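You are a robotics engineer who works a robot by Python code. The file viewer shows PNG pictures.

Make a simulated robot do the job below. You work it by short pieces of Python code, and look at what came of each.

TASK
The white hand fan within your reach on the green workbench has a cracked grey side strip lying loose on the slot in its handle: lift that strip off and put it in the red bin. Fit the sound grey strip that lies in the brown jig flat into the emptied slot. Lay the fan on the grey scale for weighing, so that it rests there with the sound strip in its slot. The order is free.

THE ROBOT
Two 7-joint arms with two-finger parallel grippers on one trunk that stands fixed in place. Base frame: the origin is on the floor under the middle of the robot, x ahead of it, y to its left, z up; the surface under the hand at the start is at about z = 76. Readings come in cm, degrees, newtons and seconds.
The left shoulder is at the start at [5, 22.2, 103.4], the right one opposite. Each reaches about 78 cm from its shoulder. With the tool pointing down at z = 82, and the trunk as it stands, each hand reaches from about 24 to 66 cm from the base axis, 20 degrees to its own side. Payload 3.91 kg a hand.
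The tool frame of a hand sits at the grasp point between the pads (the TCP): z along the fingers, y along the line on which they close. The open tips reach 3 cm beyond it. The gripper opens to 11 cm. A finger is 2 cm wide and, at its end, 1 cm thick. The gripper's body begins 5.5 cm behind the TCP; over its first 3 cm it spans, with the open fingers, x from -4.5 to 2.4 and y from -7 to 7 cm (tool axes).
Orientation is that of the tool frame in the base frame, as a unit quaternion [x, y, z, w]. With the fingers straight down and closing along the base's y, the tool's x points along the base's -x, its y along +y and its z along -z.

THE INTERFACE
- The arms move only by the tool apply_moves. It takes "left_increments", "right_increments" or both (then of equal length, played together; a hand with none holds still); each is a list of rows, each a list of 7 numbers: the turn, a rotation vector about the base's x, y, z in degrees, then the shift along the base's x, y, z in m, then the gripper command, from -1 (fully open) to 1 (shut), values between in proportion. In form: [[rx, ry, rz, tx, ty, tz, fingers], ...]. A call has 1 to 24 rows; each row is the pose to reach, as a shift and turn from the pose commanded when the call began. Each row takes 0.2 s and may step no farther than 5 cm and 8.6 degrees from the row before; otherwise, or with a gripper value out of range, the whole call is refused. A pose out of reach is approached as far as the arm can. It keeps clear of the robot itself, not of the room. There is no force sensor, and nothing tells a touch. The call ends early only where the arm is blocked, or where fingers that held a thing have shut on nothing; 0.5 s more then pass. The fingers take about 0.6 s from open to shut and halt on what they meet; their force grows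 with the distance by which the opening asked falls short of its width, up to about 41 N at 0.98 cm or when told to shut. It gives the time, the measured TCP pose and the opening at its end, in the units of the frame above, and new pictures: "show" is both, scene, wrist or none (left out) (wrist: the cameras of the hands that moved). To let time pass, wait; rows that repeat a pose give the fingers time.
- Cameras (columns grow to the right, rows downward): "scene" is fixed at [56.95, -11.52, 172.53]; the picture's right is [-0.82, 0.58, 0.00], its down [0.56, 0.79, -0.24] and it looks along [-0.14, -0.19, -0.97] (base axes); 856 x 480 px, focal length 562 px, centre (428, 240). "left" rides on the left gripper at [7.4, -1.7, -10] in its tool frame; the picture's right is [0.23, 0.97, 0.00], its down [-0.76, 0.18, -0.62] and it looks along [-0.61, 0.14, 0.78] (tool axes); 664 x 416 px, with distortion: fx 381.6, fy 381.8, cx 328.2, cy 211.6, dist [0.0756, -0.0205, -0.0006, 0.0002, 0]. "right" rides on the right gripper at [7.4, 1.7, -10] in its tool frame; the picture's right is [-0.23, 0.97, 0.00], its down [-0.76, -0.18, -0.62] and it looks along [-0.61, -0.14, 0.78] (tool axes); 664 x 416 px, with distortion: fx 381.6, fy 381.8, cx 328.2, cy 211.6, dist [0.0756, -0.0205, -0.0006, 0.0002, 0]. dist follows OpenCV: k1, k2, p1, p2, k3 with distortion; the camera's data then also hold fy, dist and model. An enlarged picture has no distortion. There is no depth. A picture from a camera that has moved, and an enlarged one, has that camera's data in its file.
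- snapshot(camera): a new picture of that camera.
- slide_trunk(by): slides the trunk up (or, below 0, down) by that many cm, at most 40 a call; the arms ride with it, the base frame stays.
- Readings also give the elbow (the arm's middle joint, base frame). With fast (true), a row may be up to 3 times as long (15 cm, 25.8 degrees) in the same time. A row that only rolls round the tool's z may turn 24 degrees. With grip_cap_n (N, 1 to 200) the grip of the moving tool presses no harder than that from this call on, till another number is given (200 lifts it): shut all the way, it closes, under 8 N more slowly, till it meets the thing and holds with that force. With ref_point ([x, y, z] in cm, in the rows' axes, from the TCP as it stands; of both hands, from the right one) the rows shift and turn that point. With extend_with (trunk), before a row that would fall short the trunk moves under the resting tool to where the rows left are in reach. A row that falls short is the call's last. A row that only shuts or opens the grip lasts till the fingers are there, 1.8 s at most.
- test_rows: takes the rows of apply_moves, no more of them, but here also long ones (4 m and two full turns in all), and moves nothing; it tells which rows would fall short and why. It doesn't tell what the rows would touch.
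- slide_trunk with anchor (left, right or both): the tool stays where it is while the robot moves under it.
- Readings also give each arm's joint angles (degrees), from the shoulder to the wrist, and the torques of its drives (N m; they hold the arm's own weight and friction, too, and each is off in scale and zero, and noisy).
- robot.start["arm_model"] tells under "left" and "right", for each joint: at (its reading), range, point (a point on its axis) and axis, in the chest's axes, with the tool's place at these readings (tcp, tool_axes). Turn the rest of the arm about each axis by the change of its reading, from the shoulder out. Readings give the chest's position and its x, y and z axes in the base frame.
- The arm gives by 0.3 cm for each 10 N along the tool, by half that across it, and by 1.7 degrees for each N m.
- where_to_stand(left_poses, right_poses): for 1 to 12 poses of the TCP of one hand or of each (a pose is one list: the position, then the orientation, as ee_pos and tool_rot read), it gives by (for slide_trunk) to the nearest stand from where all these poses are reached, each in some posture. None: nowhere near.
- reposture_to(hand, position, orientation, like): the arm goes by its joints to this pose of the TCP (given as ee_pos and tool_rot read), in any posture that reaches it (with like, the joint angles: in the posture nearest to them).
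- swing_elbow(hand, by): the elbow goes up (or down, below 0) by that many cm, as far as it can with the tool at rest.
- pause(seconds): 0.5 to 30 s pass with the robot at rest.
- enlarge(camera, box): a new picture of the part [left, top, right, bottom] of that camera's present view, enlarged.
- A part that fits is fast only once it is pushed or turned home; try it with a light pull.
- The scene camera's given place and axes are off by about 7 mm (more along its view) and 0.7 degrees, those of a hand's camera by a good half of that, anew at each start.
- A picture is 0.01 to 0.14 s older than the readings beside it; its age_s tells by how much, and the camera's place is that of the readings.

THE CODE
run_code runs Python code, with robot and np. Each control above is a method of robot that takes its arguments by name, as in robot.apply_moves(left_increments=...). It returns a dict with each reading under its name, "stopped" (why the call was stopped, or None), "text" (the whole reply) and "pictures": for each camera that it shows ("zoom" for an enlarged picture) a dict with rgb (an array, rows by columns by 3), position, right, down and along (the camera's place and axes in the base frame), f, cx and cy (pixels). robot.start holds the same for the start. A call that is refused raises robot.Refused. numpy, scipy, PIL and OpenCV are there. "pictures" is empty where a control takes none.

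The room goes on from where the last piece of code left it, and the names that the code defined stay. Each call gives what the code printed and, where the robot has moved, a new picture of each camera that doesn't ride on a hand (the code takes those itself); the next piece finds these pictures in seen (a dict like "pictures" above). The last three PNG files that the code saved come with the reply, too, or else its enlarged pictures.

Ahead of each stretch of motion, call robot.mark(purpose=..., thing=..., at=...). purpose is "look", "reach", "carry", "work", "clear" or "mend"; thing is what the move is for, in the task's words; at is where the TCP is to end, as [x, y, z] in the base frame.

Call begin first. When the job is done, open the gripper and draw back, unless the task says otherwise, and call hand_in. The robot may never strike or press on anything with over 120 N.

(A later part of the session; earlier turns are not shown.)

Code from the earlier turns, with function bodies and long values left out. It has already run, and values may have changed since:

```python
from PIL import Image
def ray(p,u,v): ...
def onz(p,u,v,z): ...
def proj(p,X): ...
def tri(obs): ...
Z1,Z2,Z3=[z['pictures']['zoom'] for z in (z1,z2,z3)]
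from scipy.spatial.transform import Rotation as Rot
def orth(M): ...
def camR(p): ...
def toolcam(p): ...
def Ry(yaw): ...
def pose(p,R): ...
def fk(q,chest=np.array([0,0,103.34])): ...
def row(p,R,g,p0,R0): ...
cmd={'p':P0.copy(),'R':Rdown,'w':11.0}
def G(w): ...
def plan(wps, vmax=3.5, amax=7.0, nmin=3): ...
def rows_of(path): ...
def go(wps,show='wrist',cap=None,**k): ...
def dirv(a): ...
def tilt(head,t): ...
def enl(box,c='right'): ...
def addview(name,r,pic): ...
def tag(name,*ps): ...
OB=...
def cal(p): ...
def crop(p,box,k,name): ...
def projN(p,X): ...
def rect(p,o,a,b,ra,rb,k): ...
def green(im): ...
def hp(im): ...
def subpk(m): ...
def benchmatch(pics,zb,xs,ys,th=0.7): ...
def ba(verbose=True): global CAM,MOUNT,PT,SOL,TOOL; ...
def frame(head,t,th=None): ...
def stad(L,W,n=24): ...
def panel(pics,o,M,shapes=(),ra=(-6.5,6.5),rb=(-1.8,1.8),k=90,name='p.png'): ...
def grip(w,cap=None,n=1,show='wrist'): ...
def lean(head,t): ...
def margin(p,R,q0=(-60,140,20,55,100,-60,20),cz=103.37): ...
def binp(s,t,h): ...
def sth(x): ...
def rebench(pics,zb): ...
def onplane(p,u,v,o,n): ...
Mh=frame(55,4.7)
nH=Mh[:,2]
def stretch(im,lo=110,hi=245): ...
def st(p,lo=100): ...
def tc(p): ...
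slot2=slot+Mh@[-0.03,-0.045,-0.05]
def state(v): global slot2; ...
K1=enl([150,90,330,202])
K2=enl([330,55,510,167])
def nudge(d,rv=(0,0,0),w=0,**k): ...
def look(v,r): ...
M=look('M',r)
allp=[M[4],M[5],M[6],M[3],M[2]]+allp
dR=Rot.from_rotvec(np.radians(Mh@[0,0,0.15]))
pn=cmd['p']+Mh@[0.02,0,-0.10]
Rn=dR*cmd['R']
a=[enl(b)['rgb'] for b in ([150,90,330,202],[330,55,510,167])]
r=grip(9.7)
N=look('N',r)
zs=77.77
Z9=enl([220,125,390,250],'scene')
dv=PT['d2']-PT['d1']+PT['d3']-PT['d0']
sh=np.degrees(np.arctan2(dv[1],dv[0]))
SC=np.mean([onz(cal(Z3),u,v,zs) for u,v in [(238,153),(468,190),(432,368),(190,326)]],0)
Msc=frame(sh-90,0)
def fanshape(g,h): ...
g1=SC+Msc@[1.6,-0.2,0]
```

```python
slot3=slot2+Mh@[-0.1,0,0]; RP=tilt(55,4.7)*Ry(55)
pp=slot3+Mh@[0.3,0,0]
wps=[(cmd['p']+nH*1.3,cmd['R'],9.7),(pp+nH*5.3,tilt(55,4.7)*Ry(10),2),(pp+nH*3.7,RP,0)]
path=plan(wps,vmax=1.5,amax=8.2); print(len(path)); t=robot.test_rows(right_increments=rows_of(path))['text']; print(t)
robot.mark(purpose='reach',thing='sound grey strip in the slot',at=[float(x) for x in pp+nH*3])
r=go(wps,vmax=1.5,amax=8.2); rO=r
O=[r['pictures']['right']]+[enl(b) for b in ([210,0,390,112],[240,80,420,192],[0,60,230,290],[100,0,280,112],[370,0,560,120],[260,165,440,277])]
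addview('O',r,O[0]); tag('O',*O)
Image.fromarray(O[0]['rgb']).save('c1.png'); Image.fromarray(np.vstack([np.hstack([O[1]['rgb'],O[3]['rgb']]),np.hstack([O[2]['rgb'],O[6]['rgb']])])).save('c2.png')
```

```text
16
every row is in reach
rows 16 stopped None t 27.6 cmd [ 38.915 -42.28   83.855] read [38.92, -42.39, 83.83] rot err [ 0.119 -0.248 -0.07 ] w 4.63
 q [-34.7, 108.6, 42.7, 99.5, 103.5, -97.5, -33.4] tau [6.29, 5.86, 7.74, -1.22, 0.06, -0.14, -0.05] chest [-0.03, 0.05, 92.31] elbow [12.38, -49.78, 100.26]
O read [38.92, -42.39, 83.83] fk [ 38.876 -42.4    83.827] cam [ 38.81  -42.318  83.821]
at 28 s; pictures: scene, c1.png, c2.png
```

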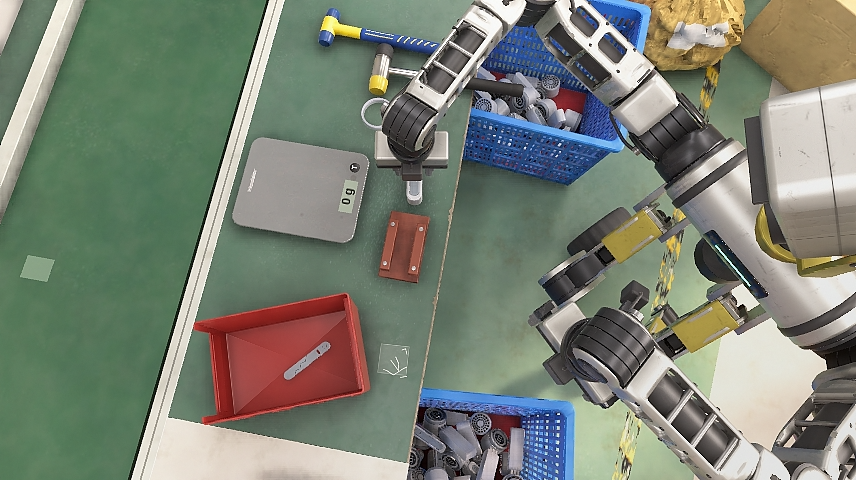

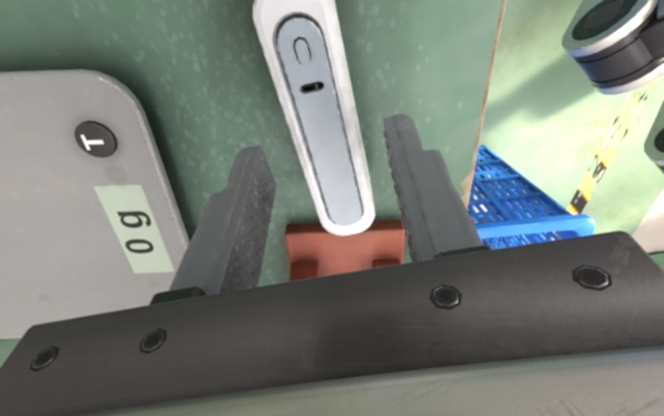

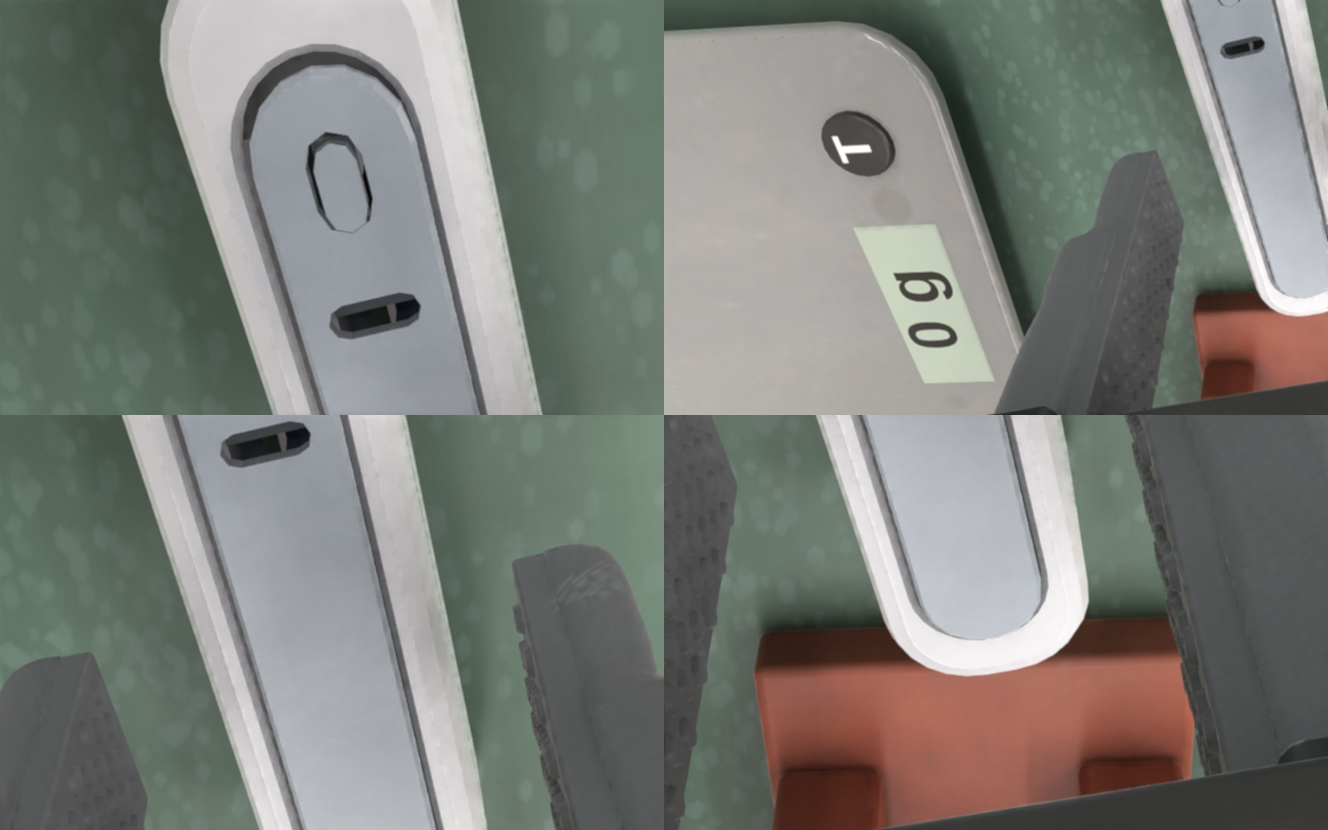

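```python
OB['pinTR'].append((N[3],550.5,73.5))
for k,uv in {'d0':(852.5,227.5),'d1':(936,224.5),'d2':(994.5,381),'d3':(923,383)}.items(): OB[k].append((O[3],uv[0]-664,uv[1]))
OB['fhole']=[(N[1],440.5,695.5-415),(O[1],375,316)]; OB['fU']=[(N[1],288,720-415),(O[1],329,131.5)]
ba(False); allp=[O[1],O[4],O[5],O[2],N[4],N[5],N[6],N[3]]+allp; rebench(allp,75.95); ba(('f',))
for k in ('fhole','fU'): print(k,(PT[k]-slot2)@Mh)
for v in 'NO':
    p_,R_=TOOL[v]; print(v,(p_+R_@[0,0,3]-slot2)@Mh)
Z10=enl([380,160,450,215],'scene'); tag('S',Z10)
panel([st(x,40) for x in (N[1],O[1],N[2],O[6],Z10)],slot2,Mh,[],ra=(-5.8,5.5),rb=(-1.2,1.2),k=110,name='p2.png')
s_=robot.snapshot(camera='right'); Image.fromarray(s_['pictures']['right']['rgb']).save('c1.png')
```

```text
cost 47.57016736693144 max res 1.9560695563579427
scene [-0.124  0.08  -0.218 -0.631  0.049  0.54 ] left [ 0.163 -0.223 -0.411 -0.141 -0.007  0.395]
mount [ 0.023  0.103 -0.232 -0.016  0.004  0.193] sd [0.027 0.019 0.057 0.046 0.05  0.086] fing [0.004 0.052 0.001]
0 [ 0.022  0.064  0.012  0.032 -0.026  0.028] [ 30.088 -39.423 107.249]
A [ 0.07   0.016  0.044 -0.032 -0.032  0.021] [ 41.016 -39.708  90.087]
B [-0.031 -0.002  0.01   0.009  0.004 -0.036] [ 40.692 -40.489  84.416]
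C [-0.025 -0.027  0.012 -0.    -0.001  0.005] [ 40.683 -40.602  83.065]
G [-0.003  0.005 -0.005  0.002  0.005  0.016] [ 47.621 -32.973  82.843]
H [-0.018  0.013 -0.019 -0.001 -0.003 -0.002] [ 47.723 -32.851  80.367]
I [ 0.008  0.007 -0.001  0.002 -0.002 -0.006] [ 47.74  -32.854  80.31 ]
J [ 0.012 -0.026 -0.021 -0.01  -0.014  0.01 ] [ 38.884 -42.159  86.42 ]
K [ 0.01  -0.02  -0.004  0.033  0.015 -0.083] [ 38.929 -42.459  83.599]
M [-0.008 -0.004  0.01   0.005  0.005 -0.002] [ 38.758 -42.517  83.263]
N [-0.016 -0.014 -0.04  -0.008  0.006  0.016] [ 38.749 -42.512  83.205]
O [-0.016  0.003  0.015  0.     0.002  0.006] [ 38.87  -42.38   83.843]
bench z 75.94269640840334
bad []
Counter({'0S': 45, 'LS': 10, 'NMK0S': 8, 'J0S': 8, 'AS': 5, 'NMKJ0S': 4, 'BS': 4, 'A0S': 4, 'NMKJS': 4, 'BA0S': 4, '0LS': 4, 'OS': 3, 'NMKJ0': 2, 'O0S': 2, 'B0S': 2, 'ONMK0S': 2, 'JS': 2, 'KJ0S': 2, 'J0': 1, 'NMKJ': 1, 'NKJ': 1, 'NM0': 1, 'N0': 1, 'ONMKJ0': 1, 'NMKB0S': 1, 'NKJ0': 1, 'BAS': 1, 'NMKA0S': 1, 'NA0S': 1, 'A0': 1, 'G0S': 1, 'G0LS': 1, 'GS': 1})
cost 55.78437729925383 max res 1.877515657560141
scene [-0.108  0.082 -0.226 -0.634  0.059  0.539] left [ 0.17  -0.222 -0.421 -0.148 -0.002  0.393]
mount [ 0.02   0.11  -0.234  0.009  0.021  0.2  ] sd [0.027 0.018 0.057 0.042 0.047 0.086] fing [0.004 0.053 0.001]
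0 [ 0.025  0.067  0.014  0.046 -0.034  0.032] [ 30.091 -39.42  107.251]
A [ 0.07   0.019  0.043 -0.028 -0.027  0.021] [ 41.016 -39.705  90.086]
B [-0.03  -0.001  0.007  0.015  0.007 -0.04 ] [ 40.693 -40.489  84.413]
C [-0.025 -0.027  0.011 -0.    -0.001  0.005] [ 40.684 -40.602  83.064]
G [-0.003  0.005 -0.005  0.003  0.002  0.019] [ 47.621 -32.973  82.843]
H [-0.019  0.012 -0.02  -0.001 -0.003 -0.002] [ 47.722 -32.851  80.366]
I [ 0.007  0.006 -0.003  0.002 -0.002 -0.007] [ 47.738 -32.854  80.309]
J [ 0.015 -0.028 -0.025 -0.006 -0.029  0.012] [ 38.886 -42.161  86.417]
K [ 0.015 -0.022 -0.006  0.038  0.027 -0.069] [ 38.934 -42.462  83.597]
M [-0.005 -0.006  0.008  0.006  0.008 -0.004] [ 38.761 -42.519  83.261]
N [-0.026 -0.008 -0.025 -0.018  0.022 -0.   ] [ 38.739 -42.506  83.22 ]
O [-0.018 -0.002  0.015 -0.011 -0.015  0.012] [ 38.868 -42.385  83.842]
bench z 75.94100372396483
bad []
fhole [ 37.263 -44.609  80.437] [0.024 0.023 0.061]
fU [ 36.23  -46.022  80.518] [0.025 0.025 0.062]
fhole [-2.365  0.018  0.06 ]
fU [-4.117  0.054 -0.003]
N [-0.034  0.018  0.044]
O [ 0.098 -0.026  0.678]
at 30 s; pictures: p2.png, c1.png
```

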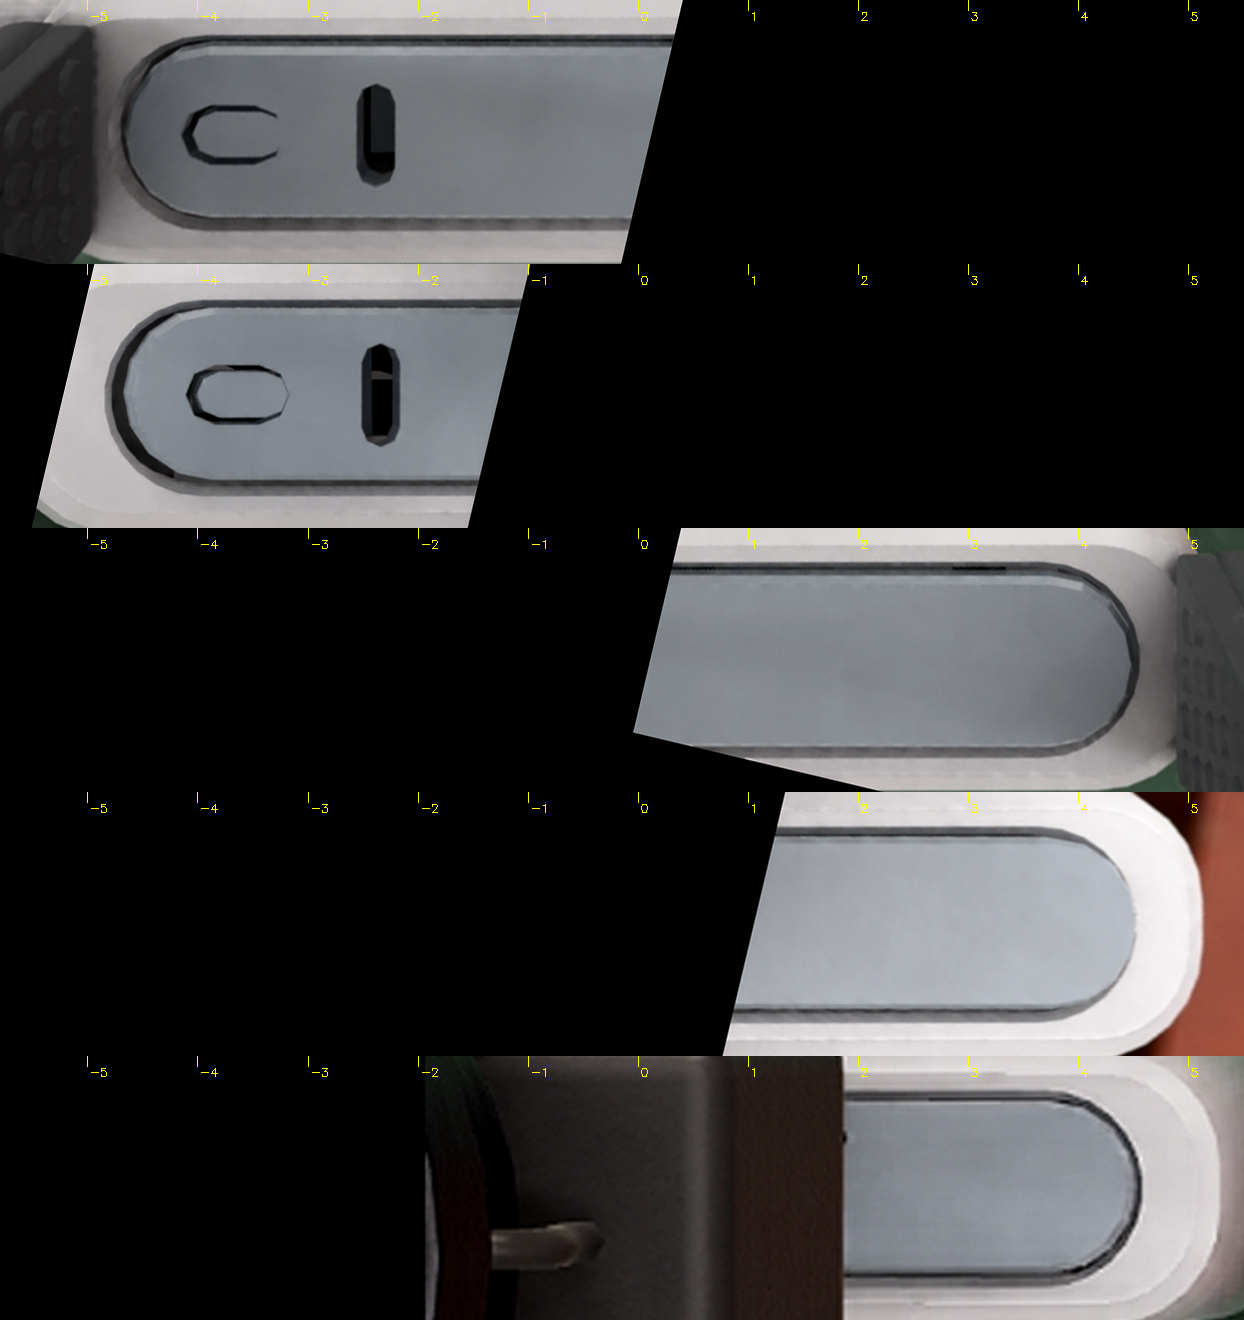

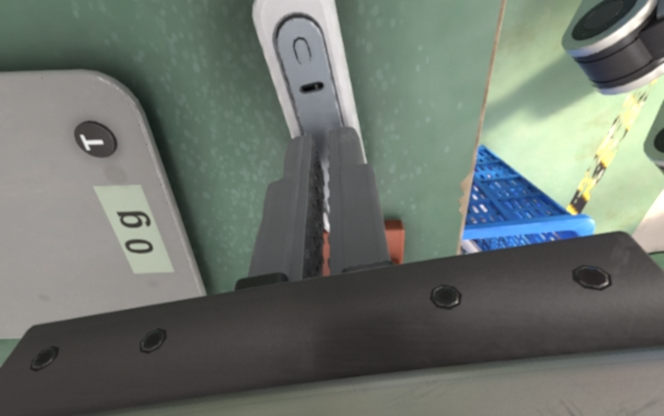

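```python
robot.mark(purpose='work',thing='sound grey strip in the slot',at=[float(x) for x in cmd['p']-nH*0.65])
pn=cmd['p']+Mh@[0,0.04,-0.98]; p0=cmd['p']
r=robot.apply_moves(right_increments=rows_of([(p0+(pn-p0)*f,RP,0) for f in (0.35,0.65,0.85,1.0)]),show='wrist'); cmd['p']=pn; rP=r
print(r['stopped'],r['right_ee_pos'],pn,r['right_grip_width'],r['right_joint torques'])
P=[r['pictures']['right']]+[enl(b) for b in ([210,0,390,112],[240,80,420,192],[0,60,230,290])]
Image.fromarray(np.vstack([np.hstack([P[0]['rgb'],P[1]['rgb']]),np.hstack([P[3]['rgb'],P[2]['rgb']])])).save('c2.png')
```

```text
None [38.76, -42.38, 83.34] [ 38.837 -42.323  82.878] 0.01 [3.37, 5.74, 4.12, -0.08, 0.17, 0.41, 0.07]
Traceback (most recent call last):
  File "code44", line 7, in <module>
    Image.fromarray(np.vstack([np.hstack([P[0]['rgb'],P[1]['rgb']]),np.hstack([P[3]['rgb'],P[2]['rgb']])])).save('c2.png')
                               ~~~~~~~~~^^^^^^^^^^^^^^^^^^^^^^^^^^^
ValueError: all the input array dimensions except for the concatenation axis must match exactly, but along dimension 0, the array at index 0 has size 416 and the array at index 1 has size 415
at 31 s; pictures: scene, 150_zoom.png, 151_zoom.png, 152_zoom.png
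```

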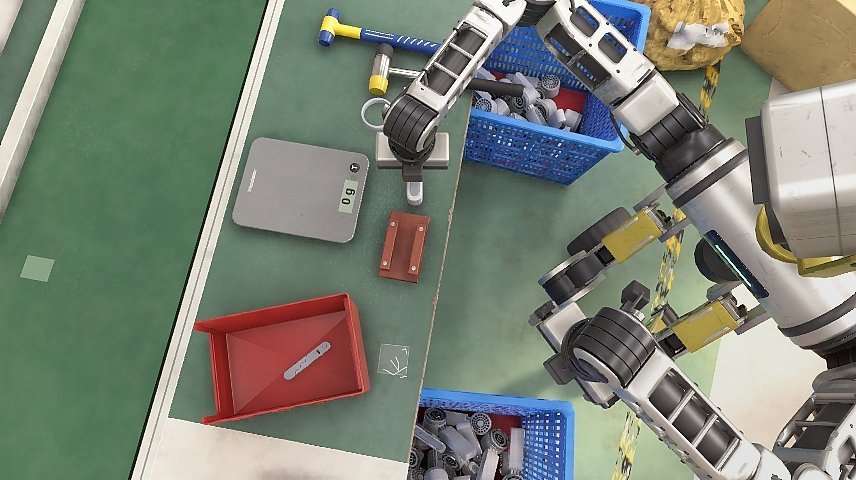

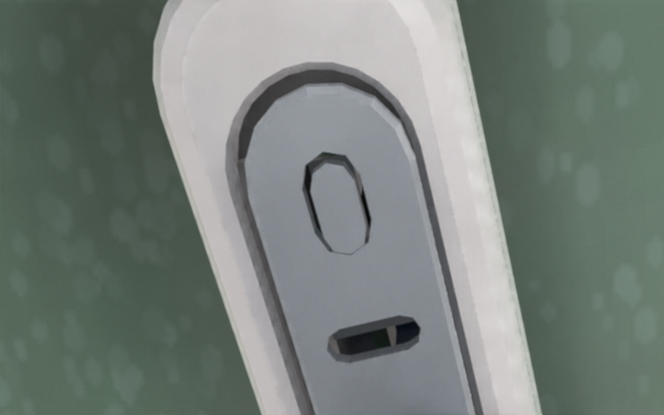

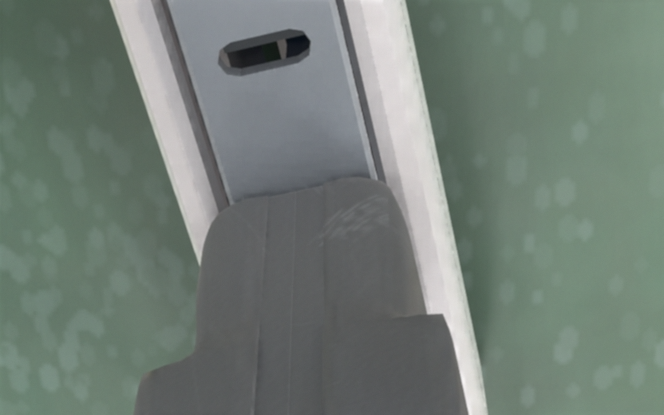

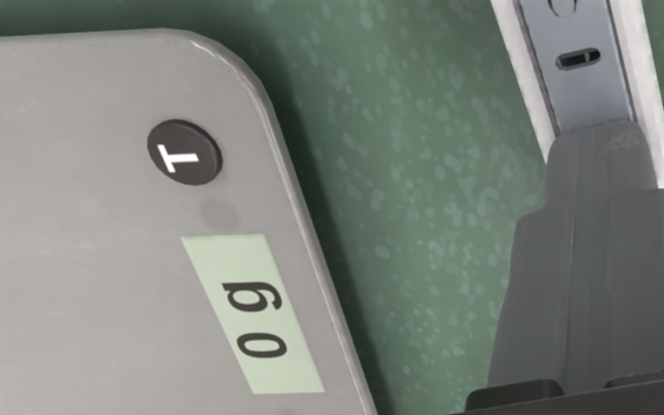

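```python
P+=[enl([100,0,280,112]),enl([370,0,560,120])]
addview('P',rP,P[0]); tag('P',*P)
for k,uv in {'d0':(180.5,237.5),'d1':(263.5,234),'d2':(325.5,392),'d3':(254,394)}.items(): OB[k].append((P[3],*uv))
ba(False); allp=[P[1],P[4],P[5],P[2]]+allp; rebench(allp,75.95); ba(False)
p_,R_=TOOL['P']; print('tips',(p_+R_@[0,0,3]-slot2)@Mh)
print('hole pred',projN(cal(P[1]),PT['fhole']),'seen 374.5,339; U',projN(cal(P[1]),PT['fU']),'seen 326,151')
print('ledges',[(PT[k]-slot2)@Mh for k in ('lA','lB','lC','lD')],'cracked top',[round(float((PT[k]-slot2)@nH),2) for k in ('chole','c1','c2','c3','c4','c5')])
gax=slot3+Mh@[-3.7,0,-1.95]; LE=23; RF=lean(55,LE); zF=RF.apply([0,0,1]); pF=gax-zF*1.9; print('axis pt',gax,'TCP',pF,'lowest tip',pF+RF.apply([1,0,3]))
hc=slot3+Mh@[-9.3,0,-1.95]; print('head centre',hc,projN(cal(Z1),hc))
wpsF=[(cmd['p']+nH*1.6,RP,0),(pF-zF*5.6+dirv(55)*1.2,lean(55,LE-7),5.2),(pF-zF*3.2,RF,5.2),(pF,RF,5.2)]
path=plan(wpsF,vmax=1.6,amax=5)
for p,R,w in path:
    print(round(w,1),(p+R.apply([1,0,3])-slot3)@Mh,[round(float(np.linalg.norm(p+R.apply(v)-hc)-3.05),1) for v in ([1,0,3],[1,0,0],[1.2,0,-3],[2.4,0,-5.5],[7.4,0,-10])])
print(robot.test_rows(right_increments=rows_of(path))['text'])
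```

```text
P read [38.76, -42.38, 83.34] fk [ 38.857 -42.403  83.26 ] cam [ 38.754 -42.327  83.351]
cost 56.24904341872064 max res 1.8786040392591152
scene [-0.107  0.085 -0.225 -0.635  0.061  0.538] left [ 0.17  -0.22  -0.42  -0.15  -0.     0.391]
mount [ 0.021  0.111 -0.236  0.01   0.021  0.203] sd [0.026 0.018 0.056 0.042 0.047 0.085] fing [0.004 0.053 0.001]
0 [ 0.025  0.069  0.014  0.047 -0.033  0.033] [ 30.09  -39.418 107.251]
A [ 0.069  0.021  0.042 -0.027 -0.026  0.023] [ 41.015 -39.703  90.084]
B [-0.031  0.     0.005  0.016  0.009 -0.038] [ 40.692 -40.487  84.412]
C [-0.026 -0.025  0.01  -0.    -0.001  0.005] [ 40.682 -40.6    83.063]
G [-0.004  0.005 -0.006  0.003  0.003  0.019] [ 47.62  -32.973  82.842]
H [-0.02   0.012 -0.021 -0.001 -0.003 -0.002] [ 47.721 -32.851  80.365]
I [ 0.006  0.006 -0.004  0.002 -0.002 -0.007] [ 47.738 -32.854  80.308]
J [ 0.014 -0.028 -0.026 -0.006 -0.028  0.013] [ 38.885 -42.161  86.416]
K [ 0.014 -0.022 -0.008  0.039  0.027 -0.068] [ 38.933 -42.462  83.596]
M [-0.006 -0.006  0.007  0.006  0.008 -0.004] [ 38.759 -42.519  83.26 ]
N [-0.027 -0.007 -0.026 -0.018  0.023  0.001] [ 38.738 -42.505  83.219]
O [-0.019 -0.     0.013 -0.011 -0.013  0.014] [ 38.867 -42.383  83.84 ]
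P [ 0.012 -0.008  0.013 -0.001 -0.009 -0.01 ] [ 38.809 -42.39   83.322]
bench z 75.94188103632769
bad []
Counter({'0S': 45, 'LS': 10, 'NMK0S': 8, 'J0S': 8, 'AS': 5, 'NMKJ0S': 4, 'POS': 4, 'BS': 4, 'A0S': 4, 'NMKJS': 4, 'BA0S': 4, '0LS': 4, 'NMKJ0': 2, 'PO0S': 2, 'B0S': 2, 'PONMK0S': 2, 'JS': 2, 'KJ0S': 2, 'J0': 1, 'NMKJ': 1, 'NKJ': 1, 'PO': 1, 'NM0': 1, 'N0': 1, 'PONMKJ0': 1, 'NMKB0S': 1, 'NKJ0': 1, 'BAS': 1, 'NMKA0S': 1, 'NA0S': 1, 'A0': 1, 'G0S': 1, 'G0LS': 1, 'GS': 1})
cost 56.4860621636379 max res 1.9303036387878976
scene [-0.097  0.065 -0.219 -0.623  0.067  0.539] left [ 0.168 -0.224 -0.419 -0.146 -0.002  0.394]
mount [ 0.021  0.111 -0.236  0.011  0.021  0.204] sd [0.026 0.018 0.056 0.041 0.046 0.085] fing [0.004 0.054 0.001]
0 [ 0.025  0.068  0.015  0.05  -0.031  0.035] [ 30.091 -39.419 107.252]
A [ 0.068  0.02   0.043 -0.027 -0.024  0.023] [ 41.014 -39.703  90.085]
B [-0.031  0.     0.005  0.018  0.01  -0.038] [ 40.692 -40.487  84.412]
C [-0.026 -0.025  0.01  -0.    -0.001  0.005] [ 40.682 -40.6    83.064]
G [-0.005  0.005 -0.005  0.004  0.002  0.021] [ 47.62  -32.973  82.843]
H [-0.021  0.012 -0.021 -0.001 -0.003 -0.002] [ 47.72  -32.851  80.366]
I [ 0.006  0.006 -0.003  0.002 -0.002 -0.007] [ 47.737 -32.855  80.308]
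J [ 0.015 -0.029 -0.026 -0.006 -0.022  0.015] [ 38.886 -42.162  86.415]
K [ 0.013 -0.021 -0.007  0.039  0.021 -0.073] [ 38.932 -42.461  83.597]
M [-0.008 -0.005  0.008  0.008  0.004 -0.001] [ 38.758 -42.518  83.261]
N [-0.027 -0.006 -0.025 -0.021  0.029 -0.002] [ 38.738 -42.504  83.22 ]
O [-0.017 -0.     0.011 -0.006 -0.014  0.005] [ 38.868 -42.383  83.838]
P [ 0.013 -0.009  0.008 -0.006 -0.014 -0.004] [ 38.811 -42.39   83.317]
bench z 75.94332759268367
bad []
tips [0.101 0.005 0.152]
hole pred [370.03  337.083] seen 374.5,339; U [323.315 147.345] seen 326,151
ledges [array([-3.989,  0.578, -0.216]), array([-3.956, -0.564, -0.145]), array([ 3.976,  0.566, -0.281]), array([ 3.986, -0.606, -0.27 ])] cracked top [0.33, 0.26, 0.28, 0.3, 0.29, 0.32]
axis pt [ 36.363 -45.925  78.551] TCP [ 35.937 -46.533  80.3  ] lowest tip [ 36.082 -46.327  77.148]
head centre [ 33.162 -50.497  79.01 ] [428.143 149.642]
0.0 [-0.662  0.04   0.368] [5.9, 7.1, 8.8, 10.0, 12.4]
0.0 [-0.699  0.04   1.312] [6.1, 7.6, 9.5, 10.7, 13.4]
1.0 [-1.093  0.036  1.56 ] [5.9, 7.3, 9.1, 10.4, 13.0]
2.0 [-2.327  0.026  1.669] [4.8, 6.2, 8.2, 9.6, 12.6]
3.1 [-3.882  0.015  1.687] [3.5, 5.1, 7.2, 8.8, 12.4]
4.1 [-5.235  0.005  1.658] [2.4, 4.2, 6.5, 8.3, 12.3]
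5.1 [-5.862  0.     1.63 ] [1.9, 3.8, 6.2, 8.0, 12.2]
5.2 [-5.769 -0.     0.648] [1.3, 2.7, 5.0, 6.8, 11.0]
5.2 [-5.523 -0.    -0.848] [0.9, 1.4, 3.3, 5.1, 9.4]
5.2 [-5.079  0.    -2.044] [1.2, 0.8, 2.2, 3.8, 8.2]
5.2 [-4.454 -0.    -2.951] [1.9, 0.8, 1.6, 2.8, 7.1]
5.2 [-4.074 -0.    -3.389] [2.4, 1.0, 1.4, 2.4, 6.6]
every row is in reach
at 31 s; pictures: scene, 154_zoom.png, 155_zoom.png
```

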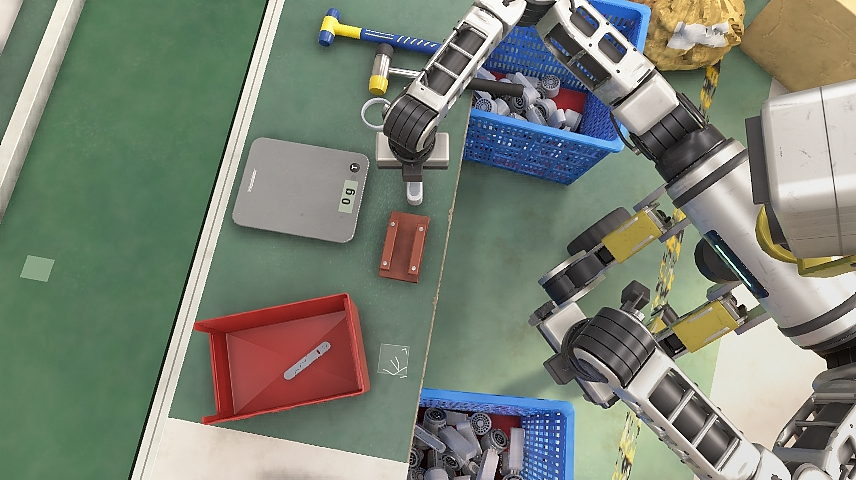

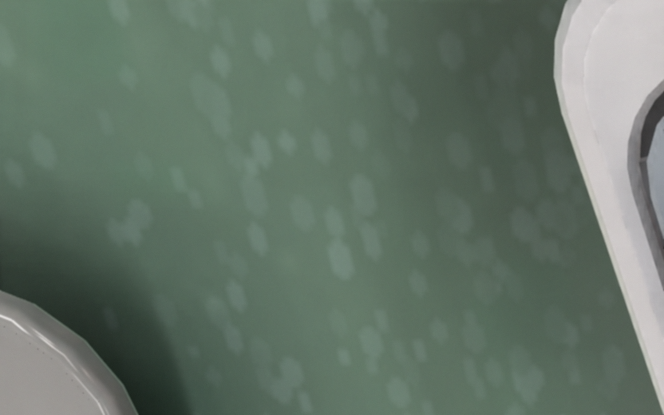

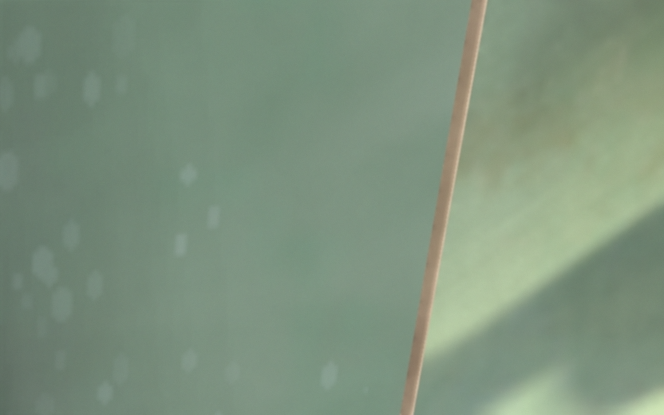

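```python
AG=-3.5
gax=slot3+Mh@[AG,0,-1.95]; pF=gax-zF*1.8+[0.03,0.07,0.03]
p0=cmd['p']
wpsF=[(p0+nH*1.7,RP,0),(pF+[0,0,4.4]+dirv(55)*0.1,lean(55,LE-5),5.4),(pF,RF,5.4)]
path=plan(wpsF,vmax=1.6,amax=4.5); path=[(p,R,0 if i<2 else 5.4) for i,(p,R,w) in enumerate(path)]
for p,R,w in path:
    print(round(w,1),(p+R.apply([1,0,3])-slot3)@Mh,[round(float(np.linalg.norm(p+R.apply(v)-hc)-3.05),1) for v in ([1,0,3],[1,0,0],[1.2,0,-3],[2.4,0,-5.5],[7.4,0,-10])])
HS=0; gS=SC+Msc@[1.6,0.1,0]; dRz=Rot.from_euler('z',HS-55,degrees=True)
pS=np.r_[gS[:2],gax[2]+77.77-75.945]+dRz.apply(pF-gax); RSc=dRz*RF; print(pF,pS)
t=robot.test_rows(right_increments=rows_of(path+[(pF+[0,0,6],RF,0),((pF+pS)/2+[0,0,6],lean(28,LE),0),(pS+[0,0,4],RSc,0),(pS,RSc,0)]))['text']; print(t)
if 'every row' in t:
    robot.mark(purpose='reach',thing='white hand fan',at=[float(x) for x in pF])
    r=robot.apply_moves(right_increments=rows_of(path),grip_cap_n=200,show='wrist'); cmd['p'],cmd['R'],cmd['w']=path[-1]; rQ=r
    print(r['stopped'],r['right_ee_pos'],r['right_grip_width'],r['right_joint angles'],r['right_joint torques'])
    Image.fromarray(r['pictures']['right']['rgb']).save('c1.png'); Image.fromarray(enl([340,70,490,220],'scene')['rgb']).save('c2.png')
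```

```text
0 [-0.674  0.04   0.428] [5.9, 7.1, 8.8, 10.0, 12.5]
0 [-0.7    0.04   1.415] [6.2, 7.6, 9.5, 10.8, 13.5]
5.4 [-0.835  0.038  1.353] [6.0, 7.3, 9.1, 10.3, 12.9]
5.4 [-1.506  0.034  1.248] [5.4, 6.6, 8.3, 9.6, 12.2]
5.4 [-2.455  0.028  1.128] [4.5, 5.6, 7.4, 8.7, 11.7]
5.4 [-3.413  0.022  1.019] [3.5, 4.7, 6.6, 8.0, 11.3]
5.4 [-4.113  0.017  0.942] [2.9, 4.1, 6.0, 7.5, 11.0]
5.4 [-4.29   0.016  0.919] [2.7, 3.8, 5.6, 7.1, 10.7]
5.4 [-4.2    0.016  0.282] [2.5, 3.2, 5.0, 6.4, 9.9]
5.4 [-4.025  0.016 -1.217] [2.3, 2.2, 3.5, 4.7, 8.4]
5.4 [-3.849  0.016 -2.696] [2.5, 1.5, 2.1, 3.1, 7.0]
5.4 [-3.756  0.016 -3.441] [2.7, 1.3, 1.5, 2.3, 6.3]
[ 36.104 -46.268  80.222] [ 57.057 -53.204  82.047]
every row is in reach
None [35.95, -46.32, 80.1] 5.45 [-28.4, 80.0, 46.8, 100.0, 102.1, -94.3, -48.4] [3.98, 9.0, 7.64, 0.22, 0.33, 0.21, -0.06]
at 34 s; pictures: scene, c1.png, c2.png
```

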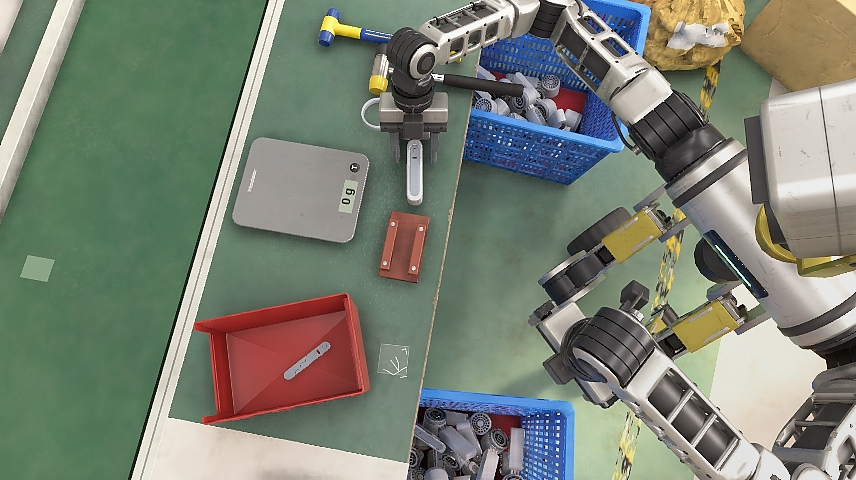

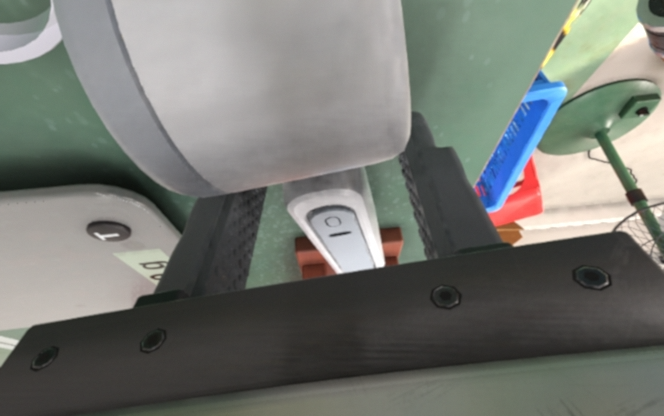

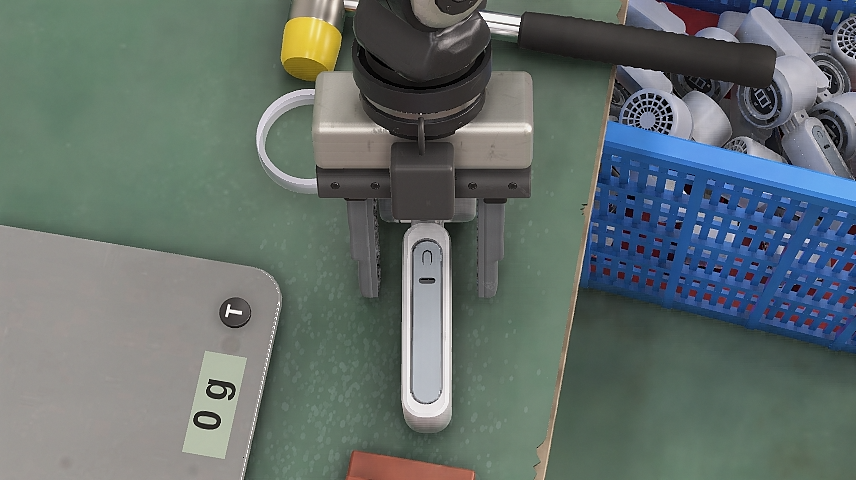

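```python
r=grip(0,cap=32); rR=r; Q1=enl([230,150,430,275])
robot.mark(purpose='carry',thing='white hand fan',at=[float(x) for x in pS])
if 2.0<r['right_grip_width']<3.0:
    r=go([(cmd['p']+[0,0,4],RF,0)],vmax=1.5); Q2=enl([230,150,430,275])
    Image.fromarray(np.hstack([Q1['rgb'],Q2['rgb']])).save('c1.png'); Image.fromarray(enl([340,70,490,220],'scene')['rgb']).save('c2.png')
```

```text
grip stopped None t 35.2 read [35.97, -46.31, 80.12] w 2.67 tau [3.57, 8.37, 7.88, 0.41, 0.26, 0.19, -0.02]
rows 5 stopped None t 36.6 cmd [ 36.104 -46.268  84.222] read [36.03, -46.37, 84.33] rot err [-0.048  0.102 -0.081] w 2.67
 q [-25.3, 83.5, 48.9, 97.9, 105.2, -98.8, -46.5] tau [4.54, 9.36, 8.48, 0.22, 0.36, 0.2, 0.02] chest [-0.03, 0.05, 92.35] elbow [5.47, -51.9, 89.88]
at 37 s; pictures: scene, c1.png, c2.png
```

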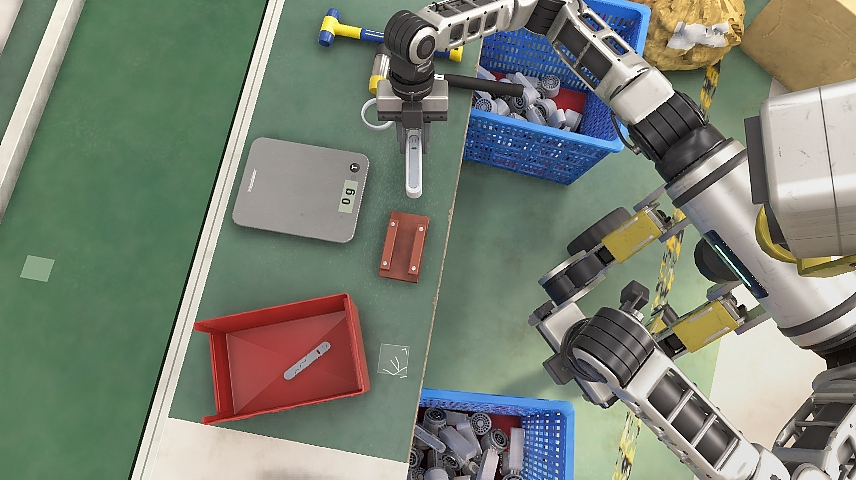

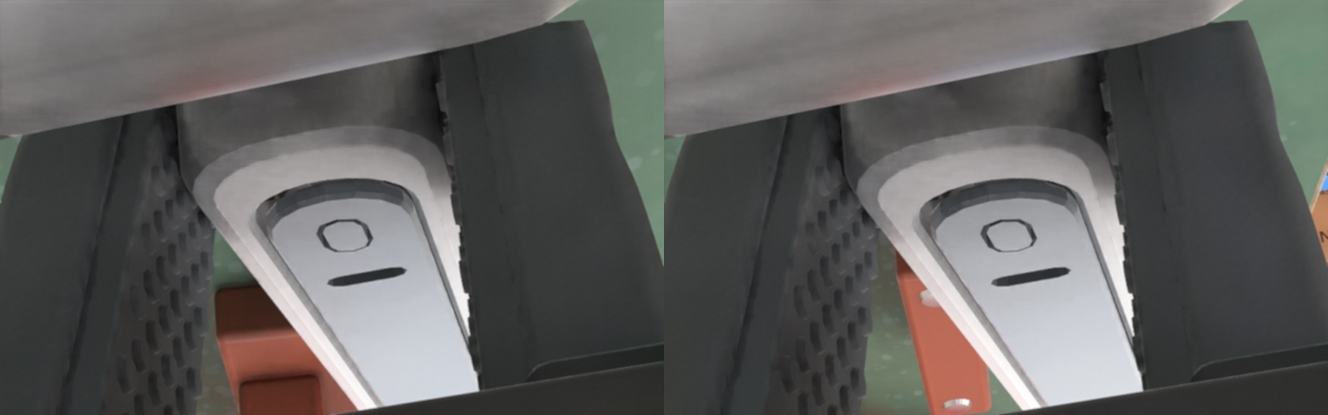

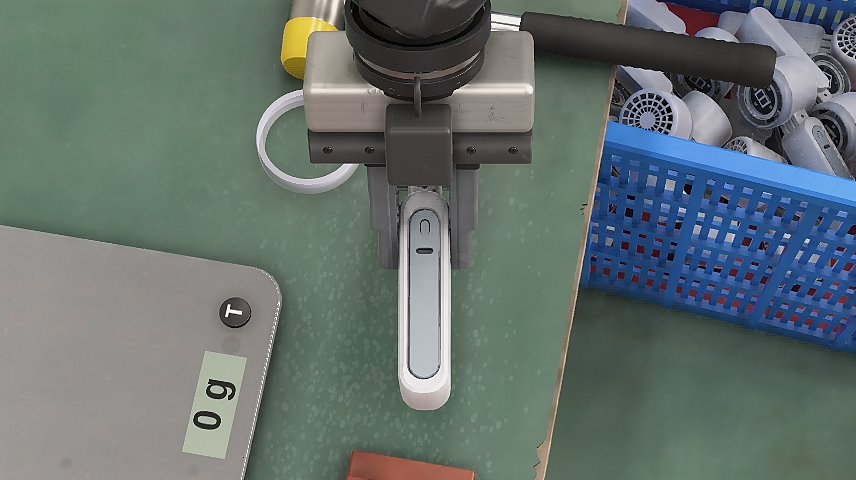

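```python
pS2=pS+[0.15,0.1,0]
wps=[([40.5,-47.6,86.5],lean(44,LE),0),([53.5,-52.1,86.3],lean(8,LE),0),(pS2+[0,0,2.5],RSc,0),(pS2+[0,0,0.7],RSc,0)]
path=plan(wps,vmax=2.2,amax=5); t=robot.test_rows(right_increments=rows_of(path))['text']; print(len(path),t)
if 'every row' in t:
    r=go(wps,vmax=2.2,amax=5); Q3=enl([230,150,430,275])
    Image.fromarray(np.hstack([r['pictures']['right']['rgb'][:415],Q3['rgb']])).save('c1.png'); Image.fromarray(enl([210,110,400,260],'scene')['rgb']).save('c2.png')
```

```text
16 every row is in reach
rows 16 stopped None t 40.1 cmd [ 57.207 -53.104  82.747] read [57.09, -53.22, 82.89] rot err [ 0.089 -0.069  0.135] w 2.67
 q [-59.4, 126.6, 44.3, 49.0, 121.9, -64.6, -13.7] tau [9.82, 4.28, 5.95, -2.09, 0.08, 0.36, 0.05] chest [0.06, 0.04, 92.39] elbow [21.83, -45.34, 100.93]
at 40 s; pictures: scene, c1.png, c2.png
```

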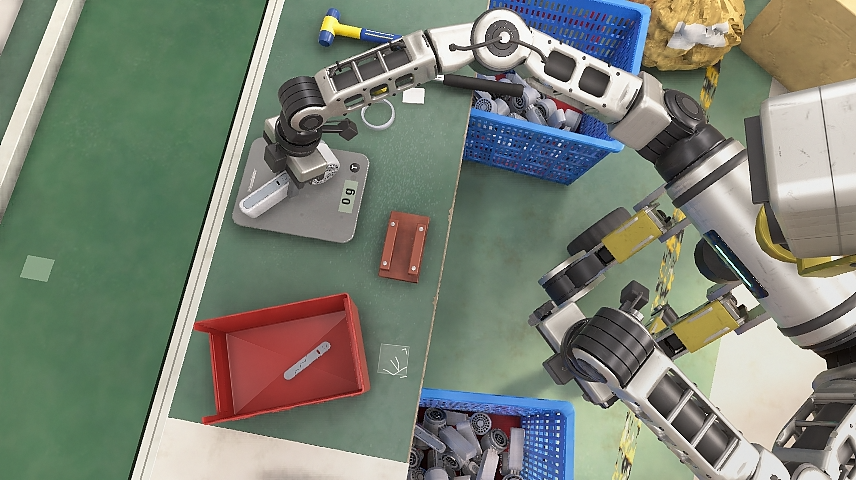

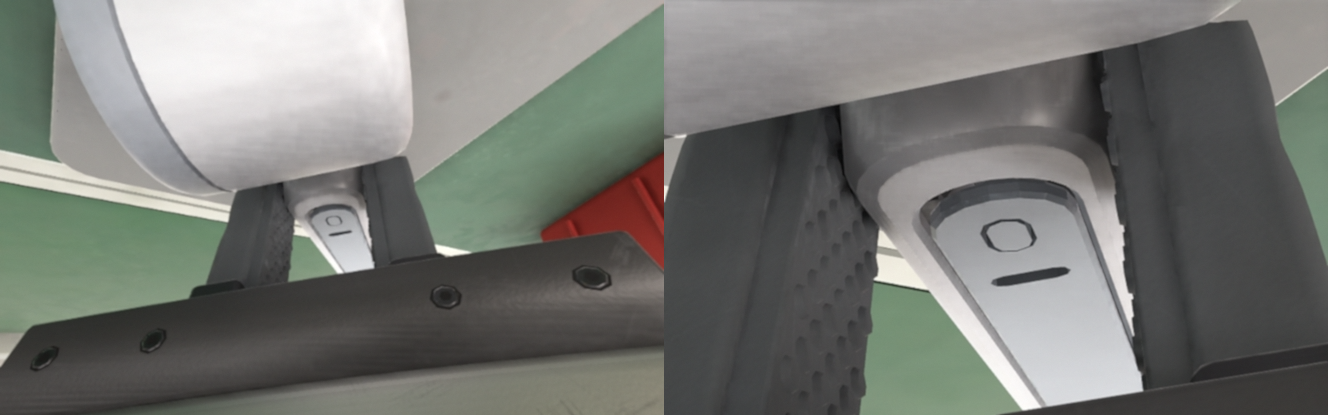

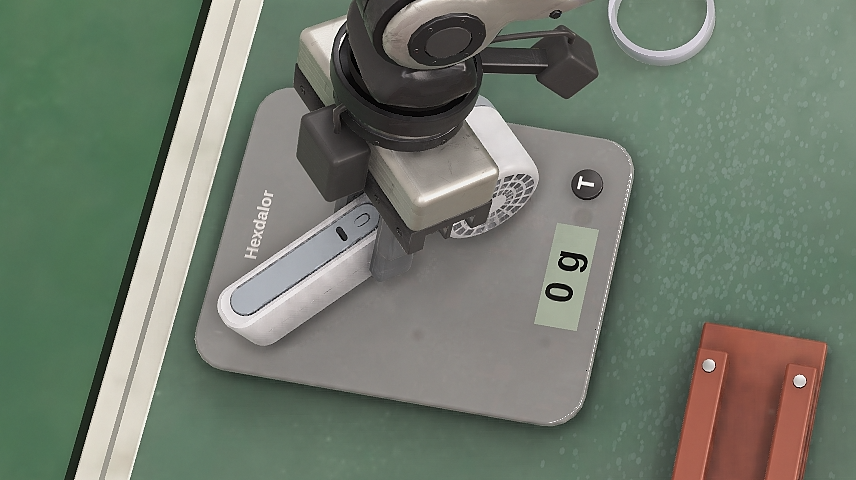

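```python
r=go([(cmd['p']+[0,0,-0.93],RSc,0)],vmax=0.8)
Image.fromarray(enl([210,110,400,260],'scene')['rgb']).save('c2.png')
```

```text
rows 4 stopped None t 41.1 cmd [ 57.207 -53.104  81.817] read [57.22, -53.12, 81.94] rot err [0.089 0.043 0.135] w 2.67
 q [-60.4, 126.5, 44.4, 49.1, 122.1, -63.8, -13.9] tau [8.48, 4.04, 5.56, -1.65, 0.1, 0.38, 0.05] chest [0.04, 0.06, 92.4] elbow [21.84, -45.33, 100.52]
at 41 s; pictures: scene, c2.png
```

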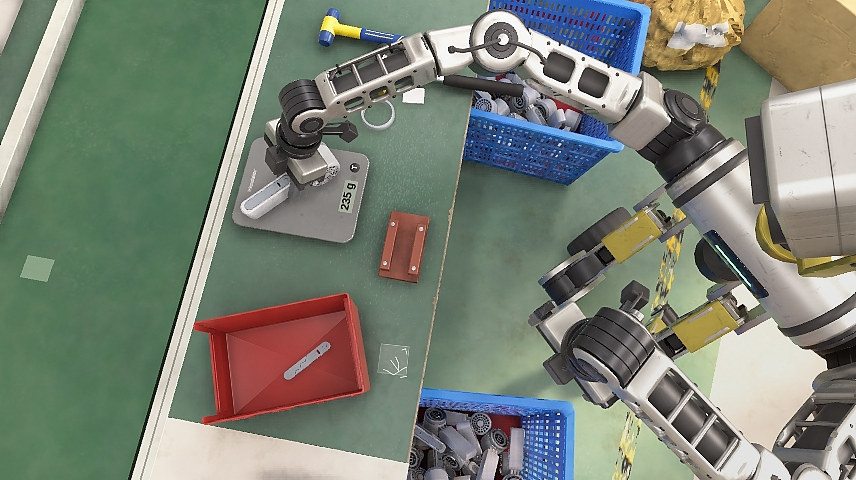

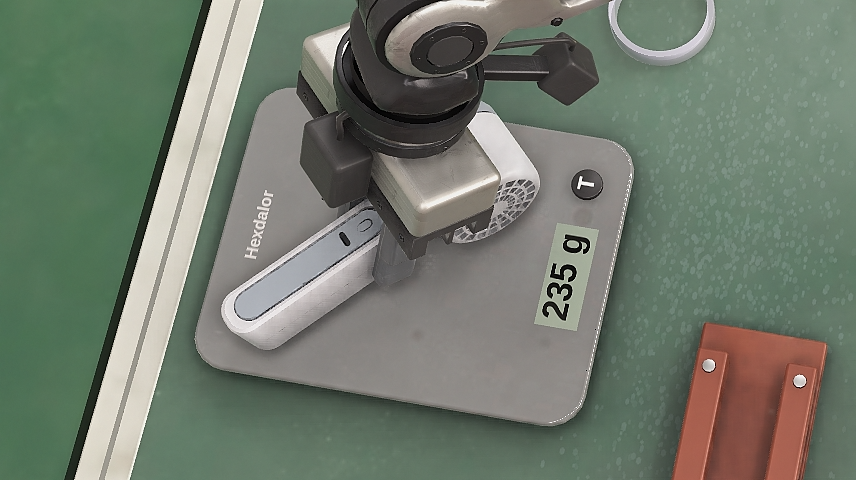

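```python
p0=cmd['p']; pE=p0+[-8,0,16]
wps=[(p0+[-0.3,0,6],RSc,11),(pE,RSc,11)]
cmd['w']=11; t=robot.test_rows(right_increments=rows_of(plan(wps,vmax=3)))['text']; print(t)
if 'every row' in t:
    robot.mark(purpose='clear',thing='white hand fan',at=[float(x) for x in pE])
    r=grip(11,show='none')
    if r['right_grip_width']>6:
        r=go(wps,vmax=3)
        Image.fromarray(enl([230,130,380,235],'scene')['rgb']).save('c1.png')
        Image.fromarray(enl([236,160,316,228],'scene')['rgb']).save('c2.png')
        Image.fromarray(np.hstack([r['pictures']['right']['rgb'][:415],enl([230,0,430,150])['rgb']])).save('c3.png')
```

```text
every row is in reach
grip stopped None t 42.3 read [57.13, -53.14, 81.71] w 11.03 tau [9.41, 3.97, 5.57, -2.13, 0.09, 0.24, 0.01]
rows 9 stopped None t 44.5 cmd [ 49.207 -53.104  97.817] read [49.15, -53.2, 97.79] rot err [0.089 0.043 0.135] w 11.03
 q [-32.2, 121.7, 41.7, 57.8, 114.2, -85.2, -9.2] tau [6.83, 7.71, 6.35, -1.3, 0.13, 0.18, -0.03] chest [0.04, 0.05, 92.39] elbow [15.21, -46.7, 105.74]
at 44 s; pictures: scene, c1.png, c2.png, c3.png
```

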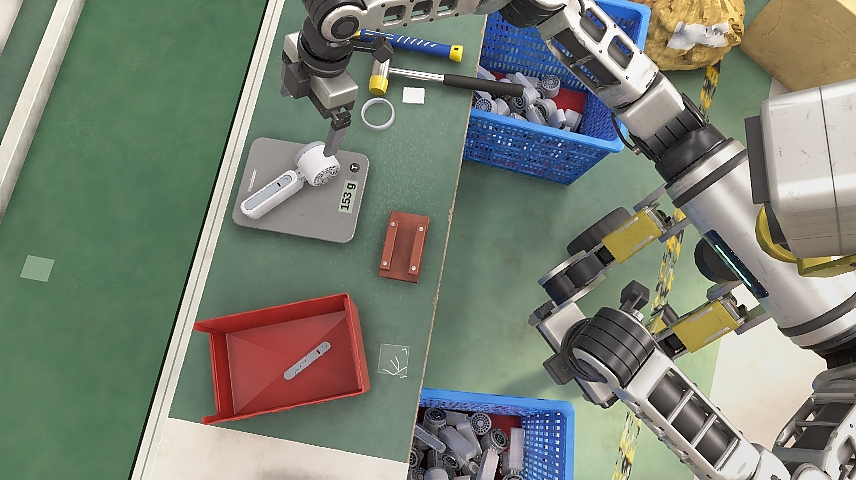

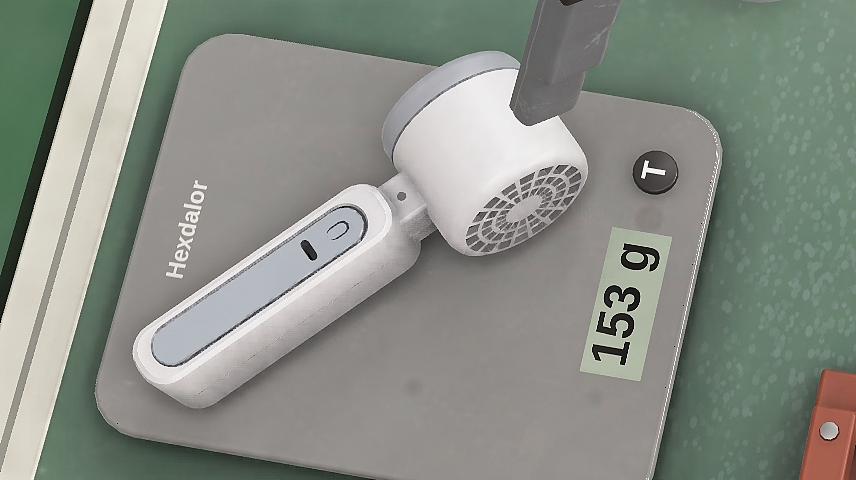

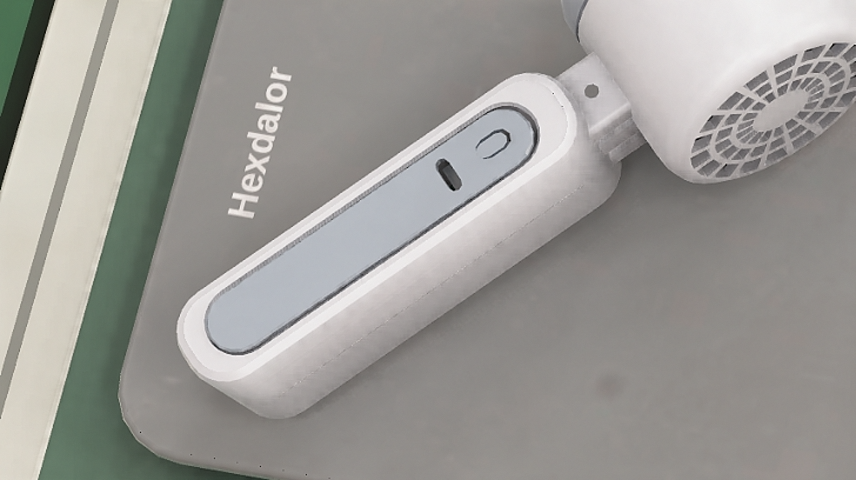

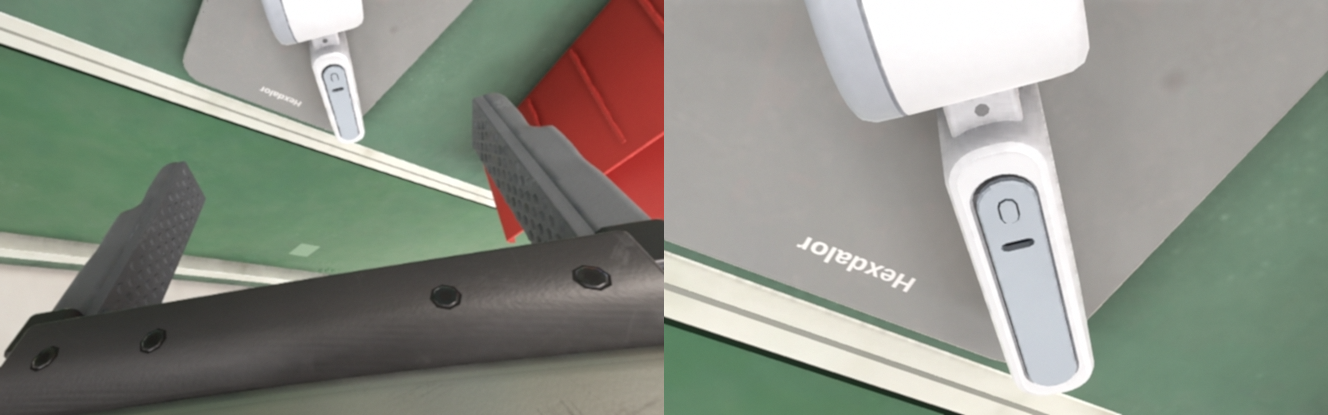

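Request:
hand_in()

```text
Handed in.
```

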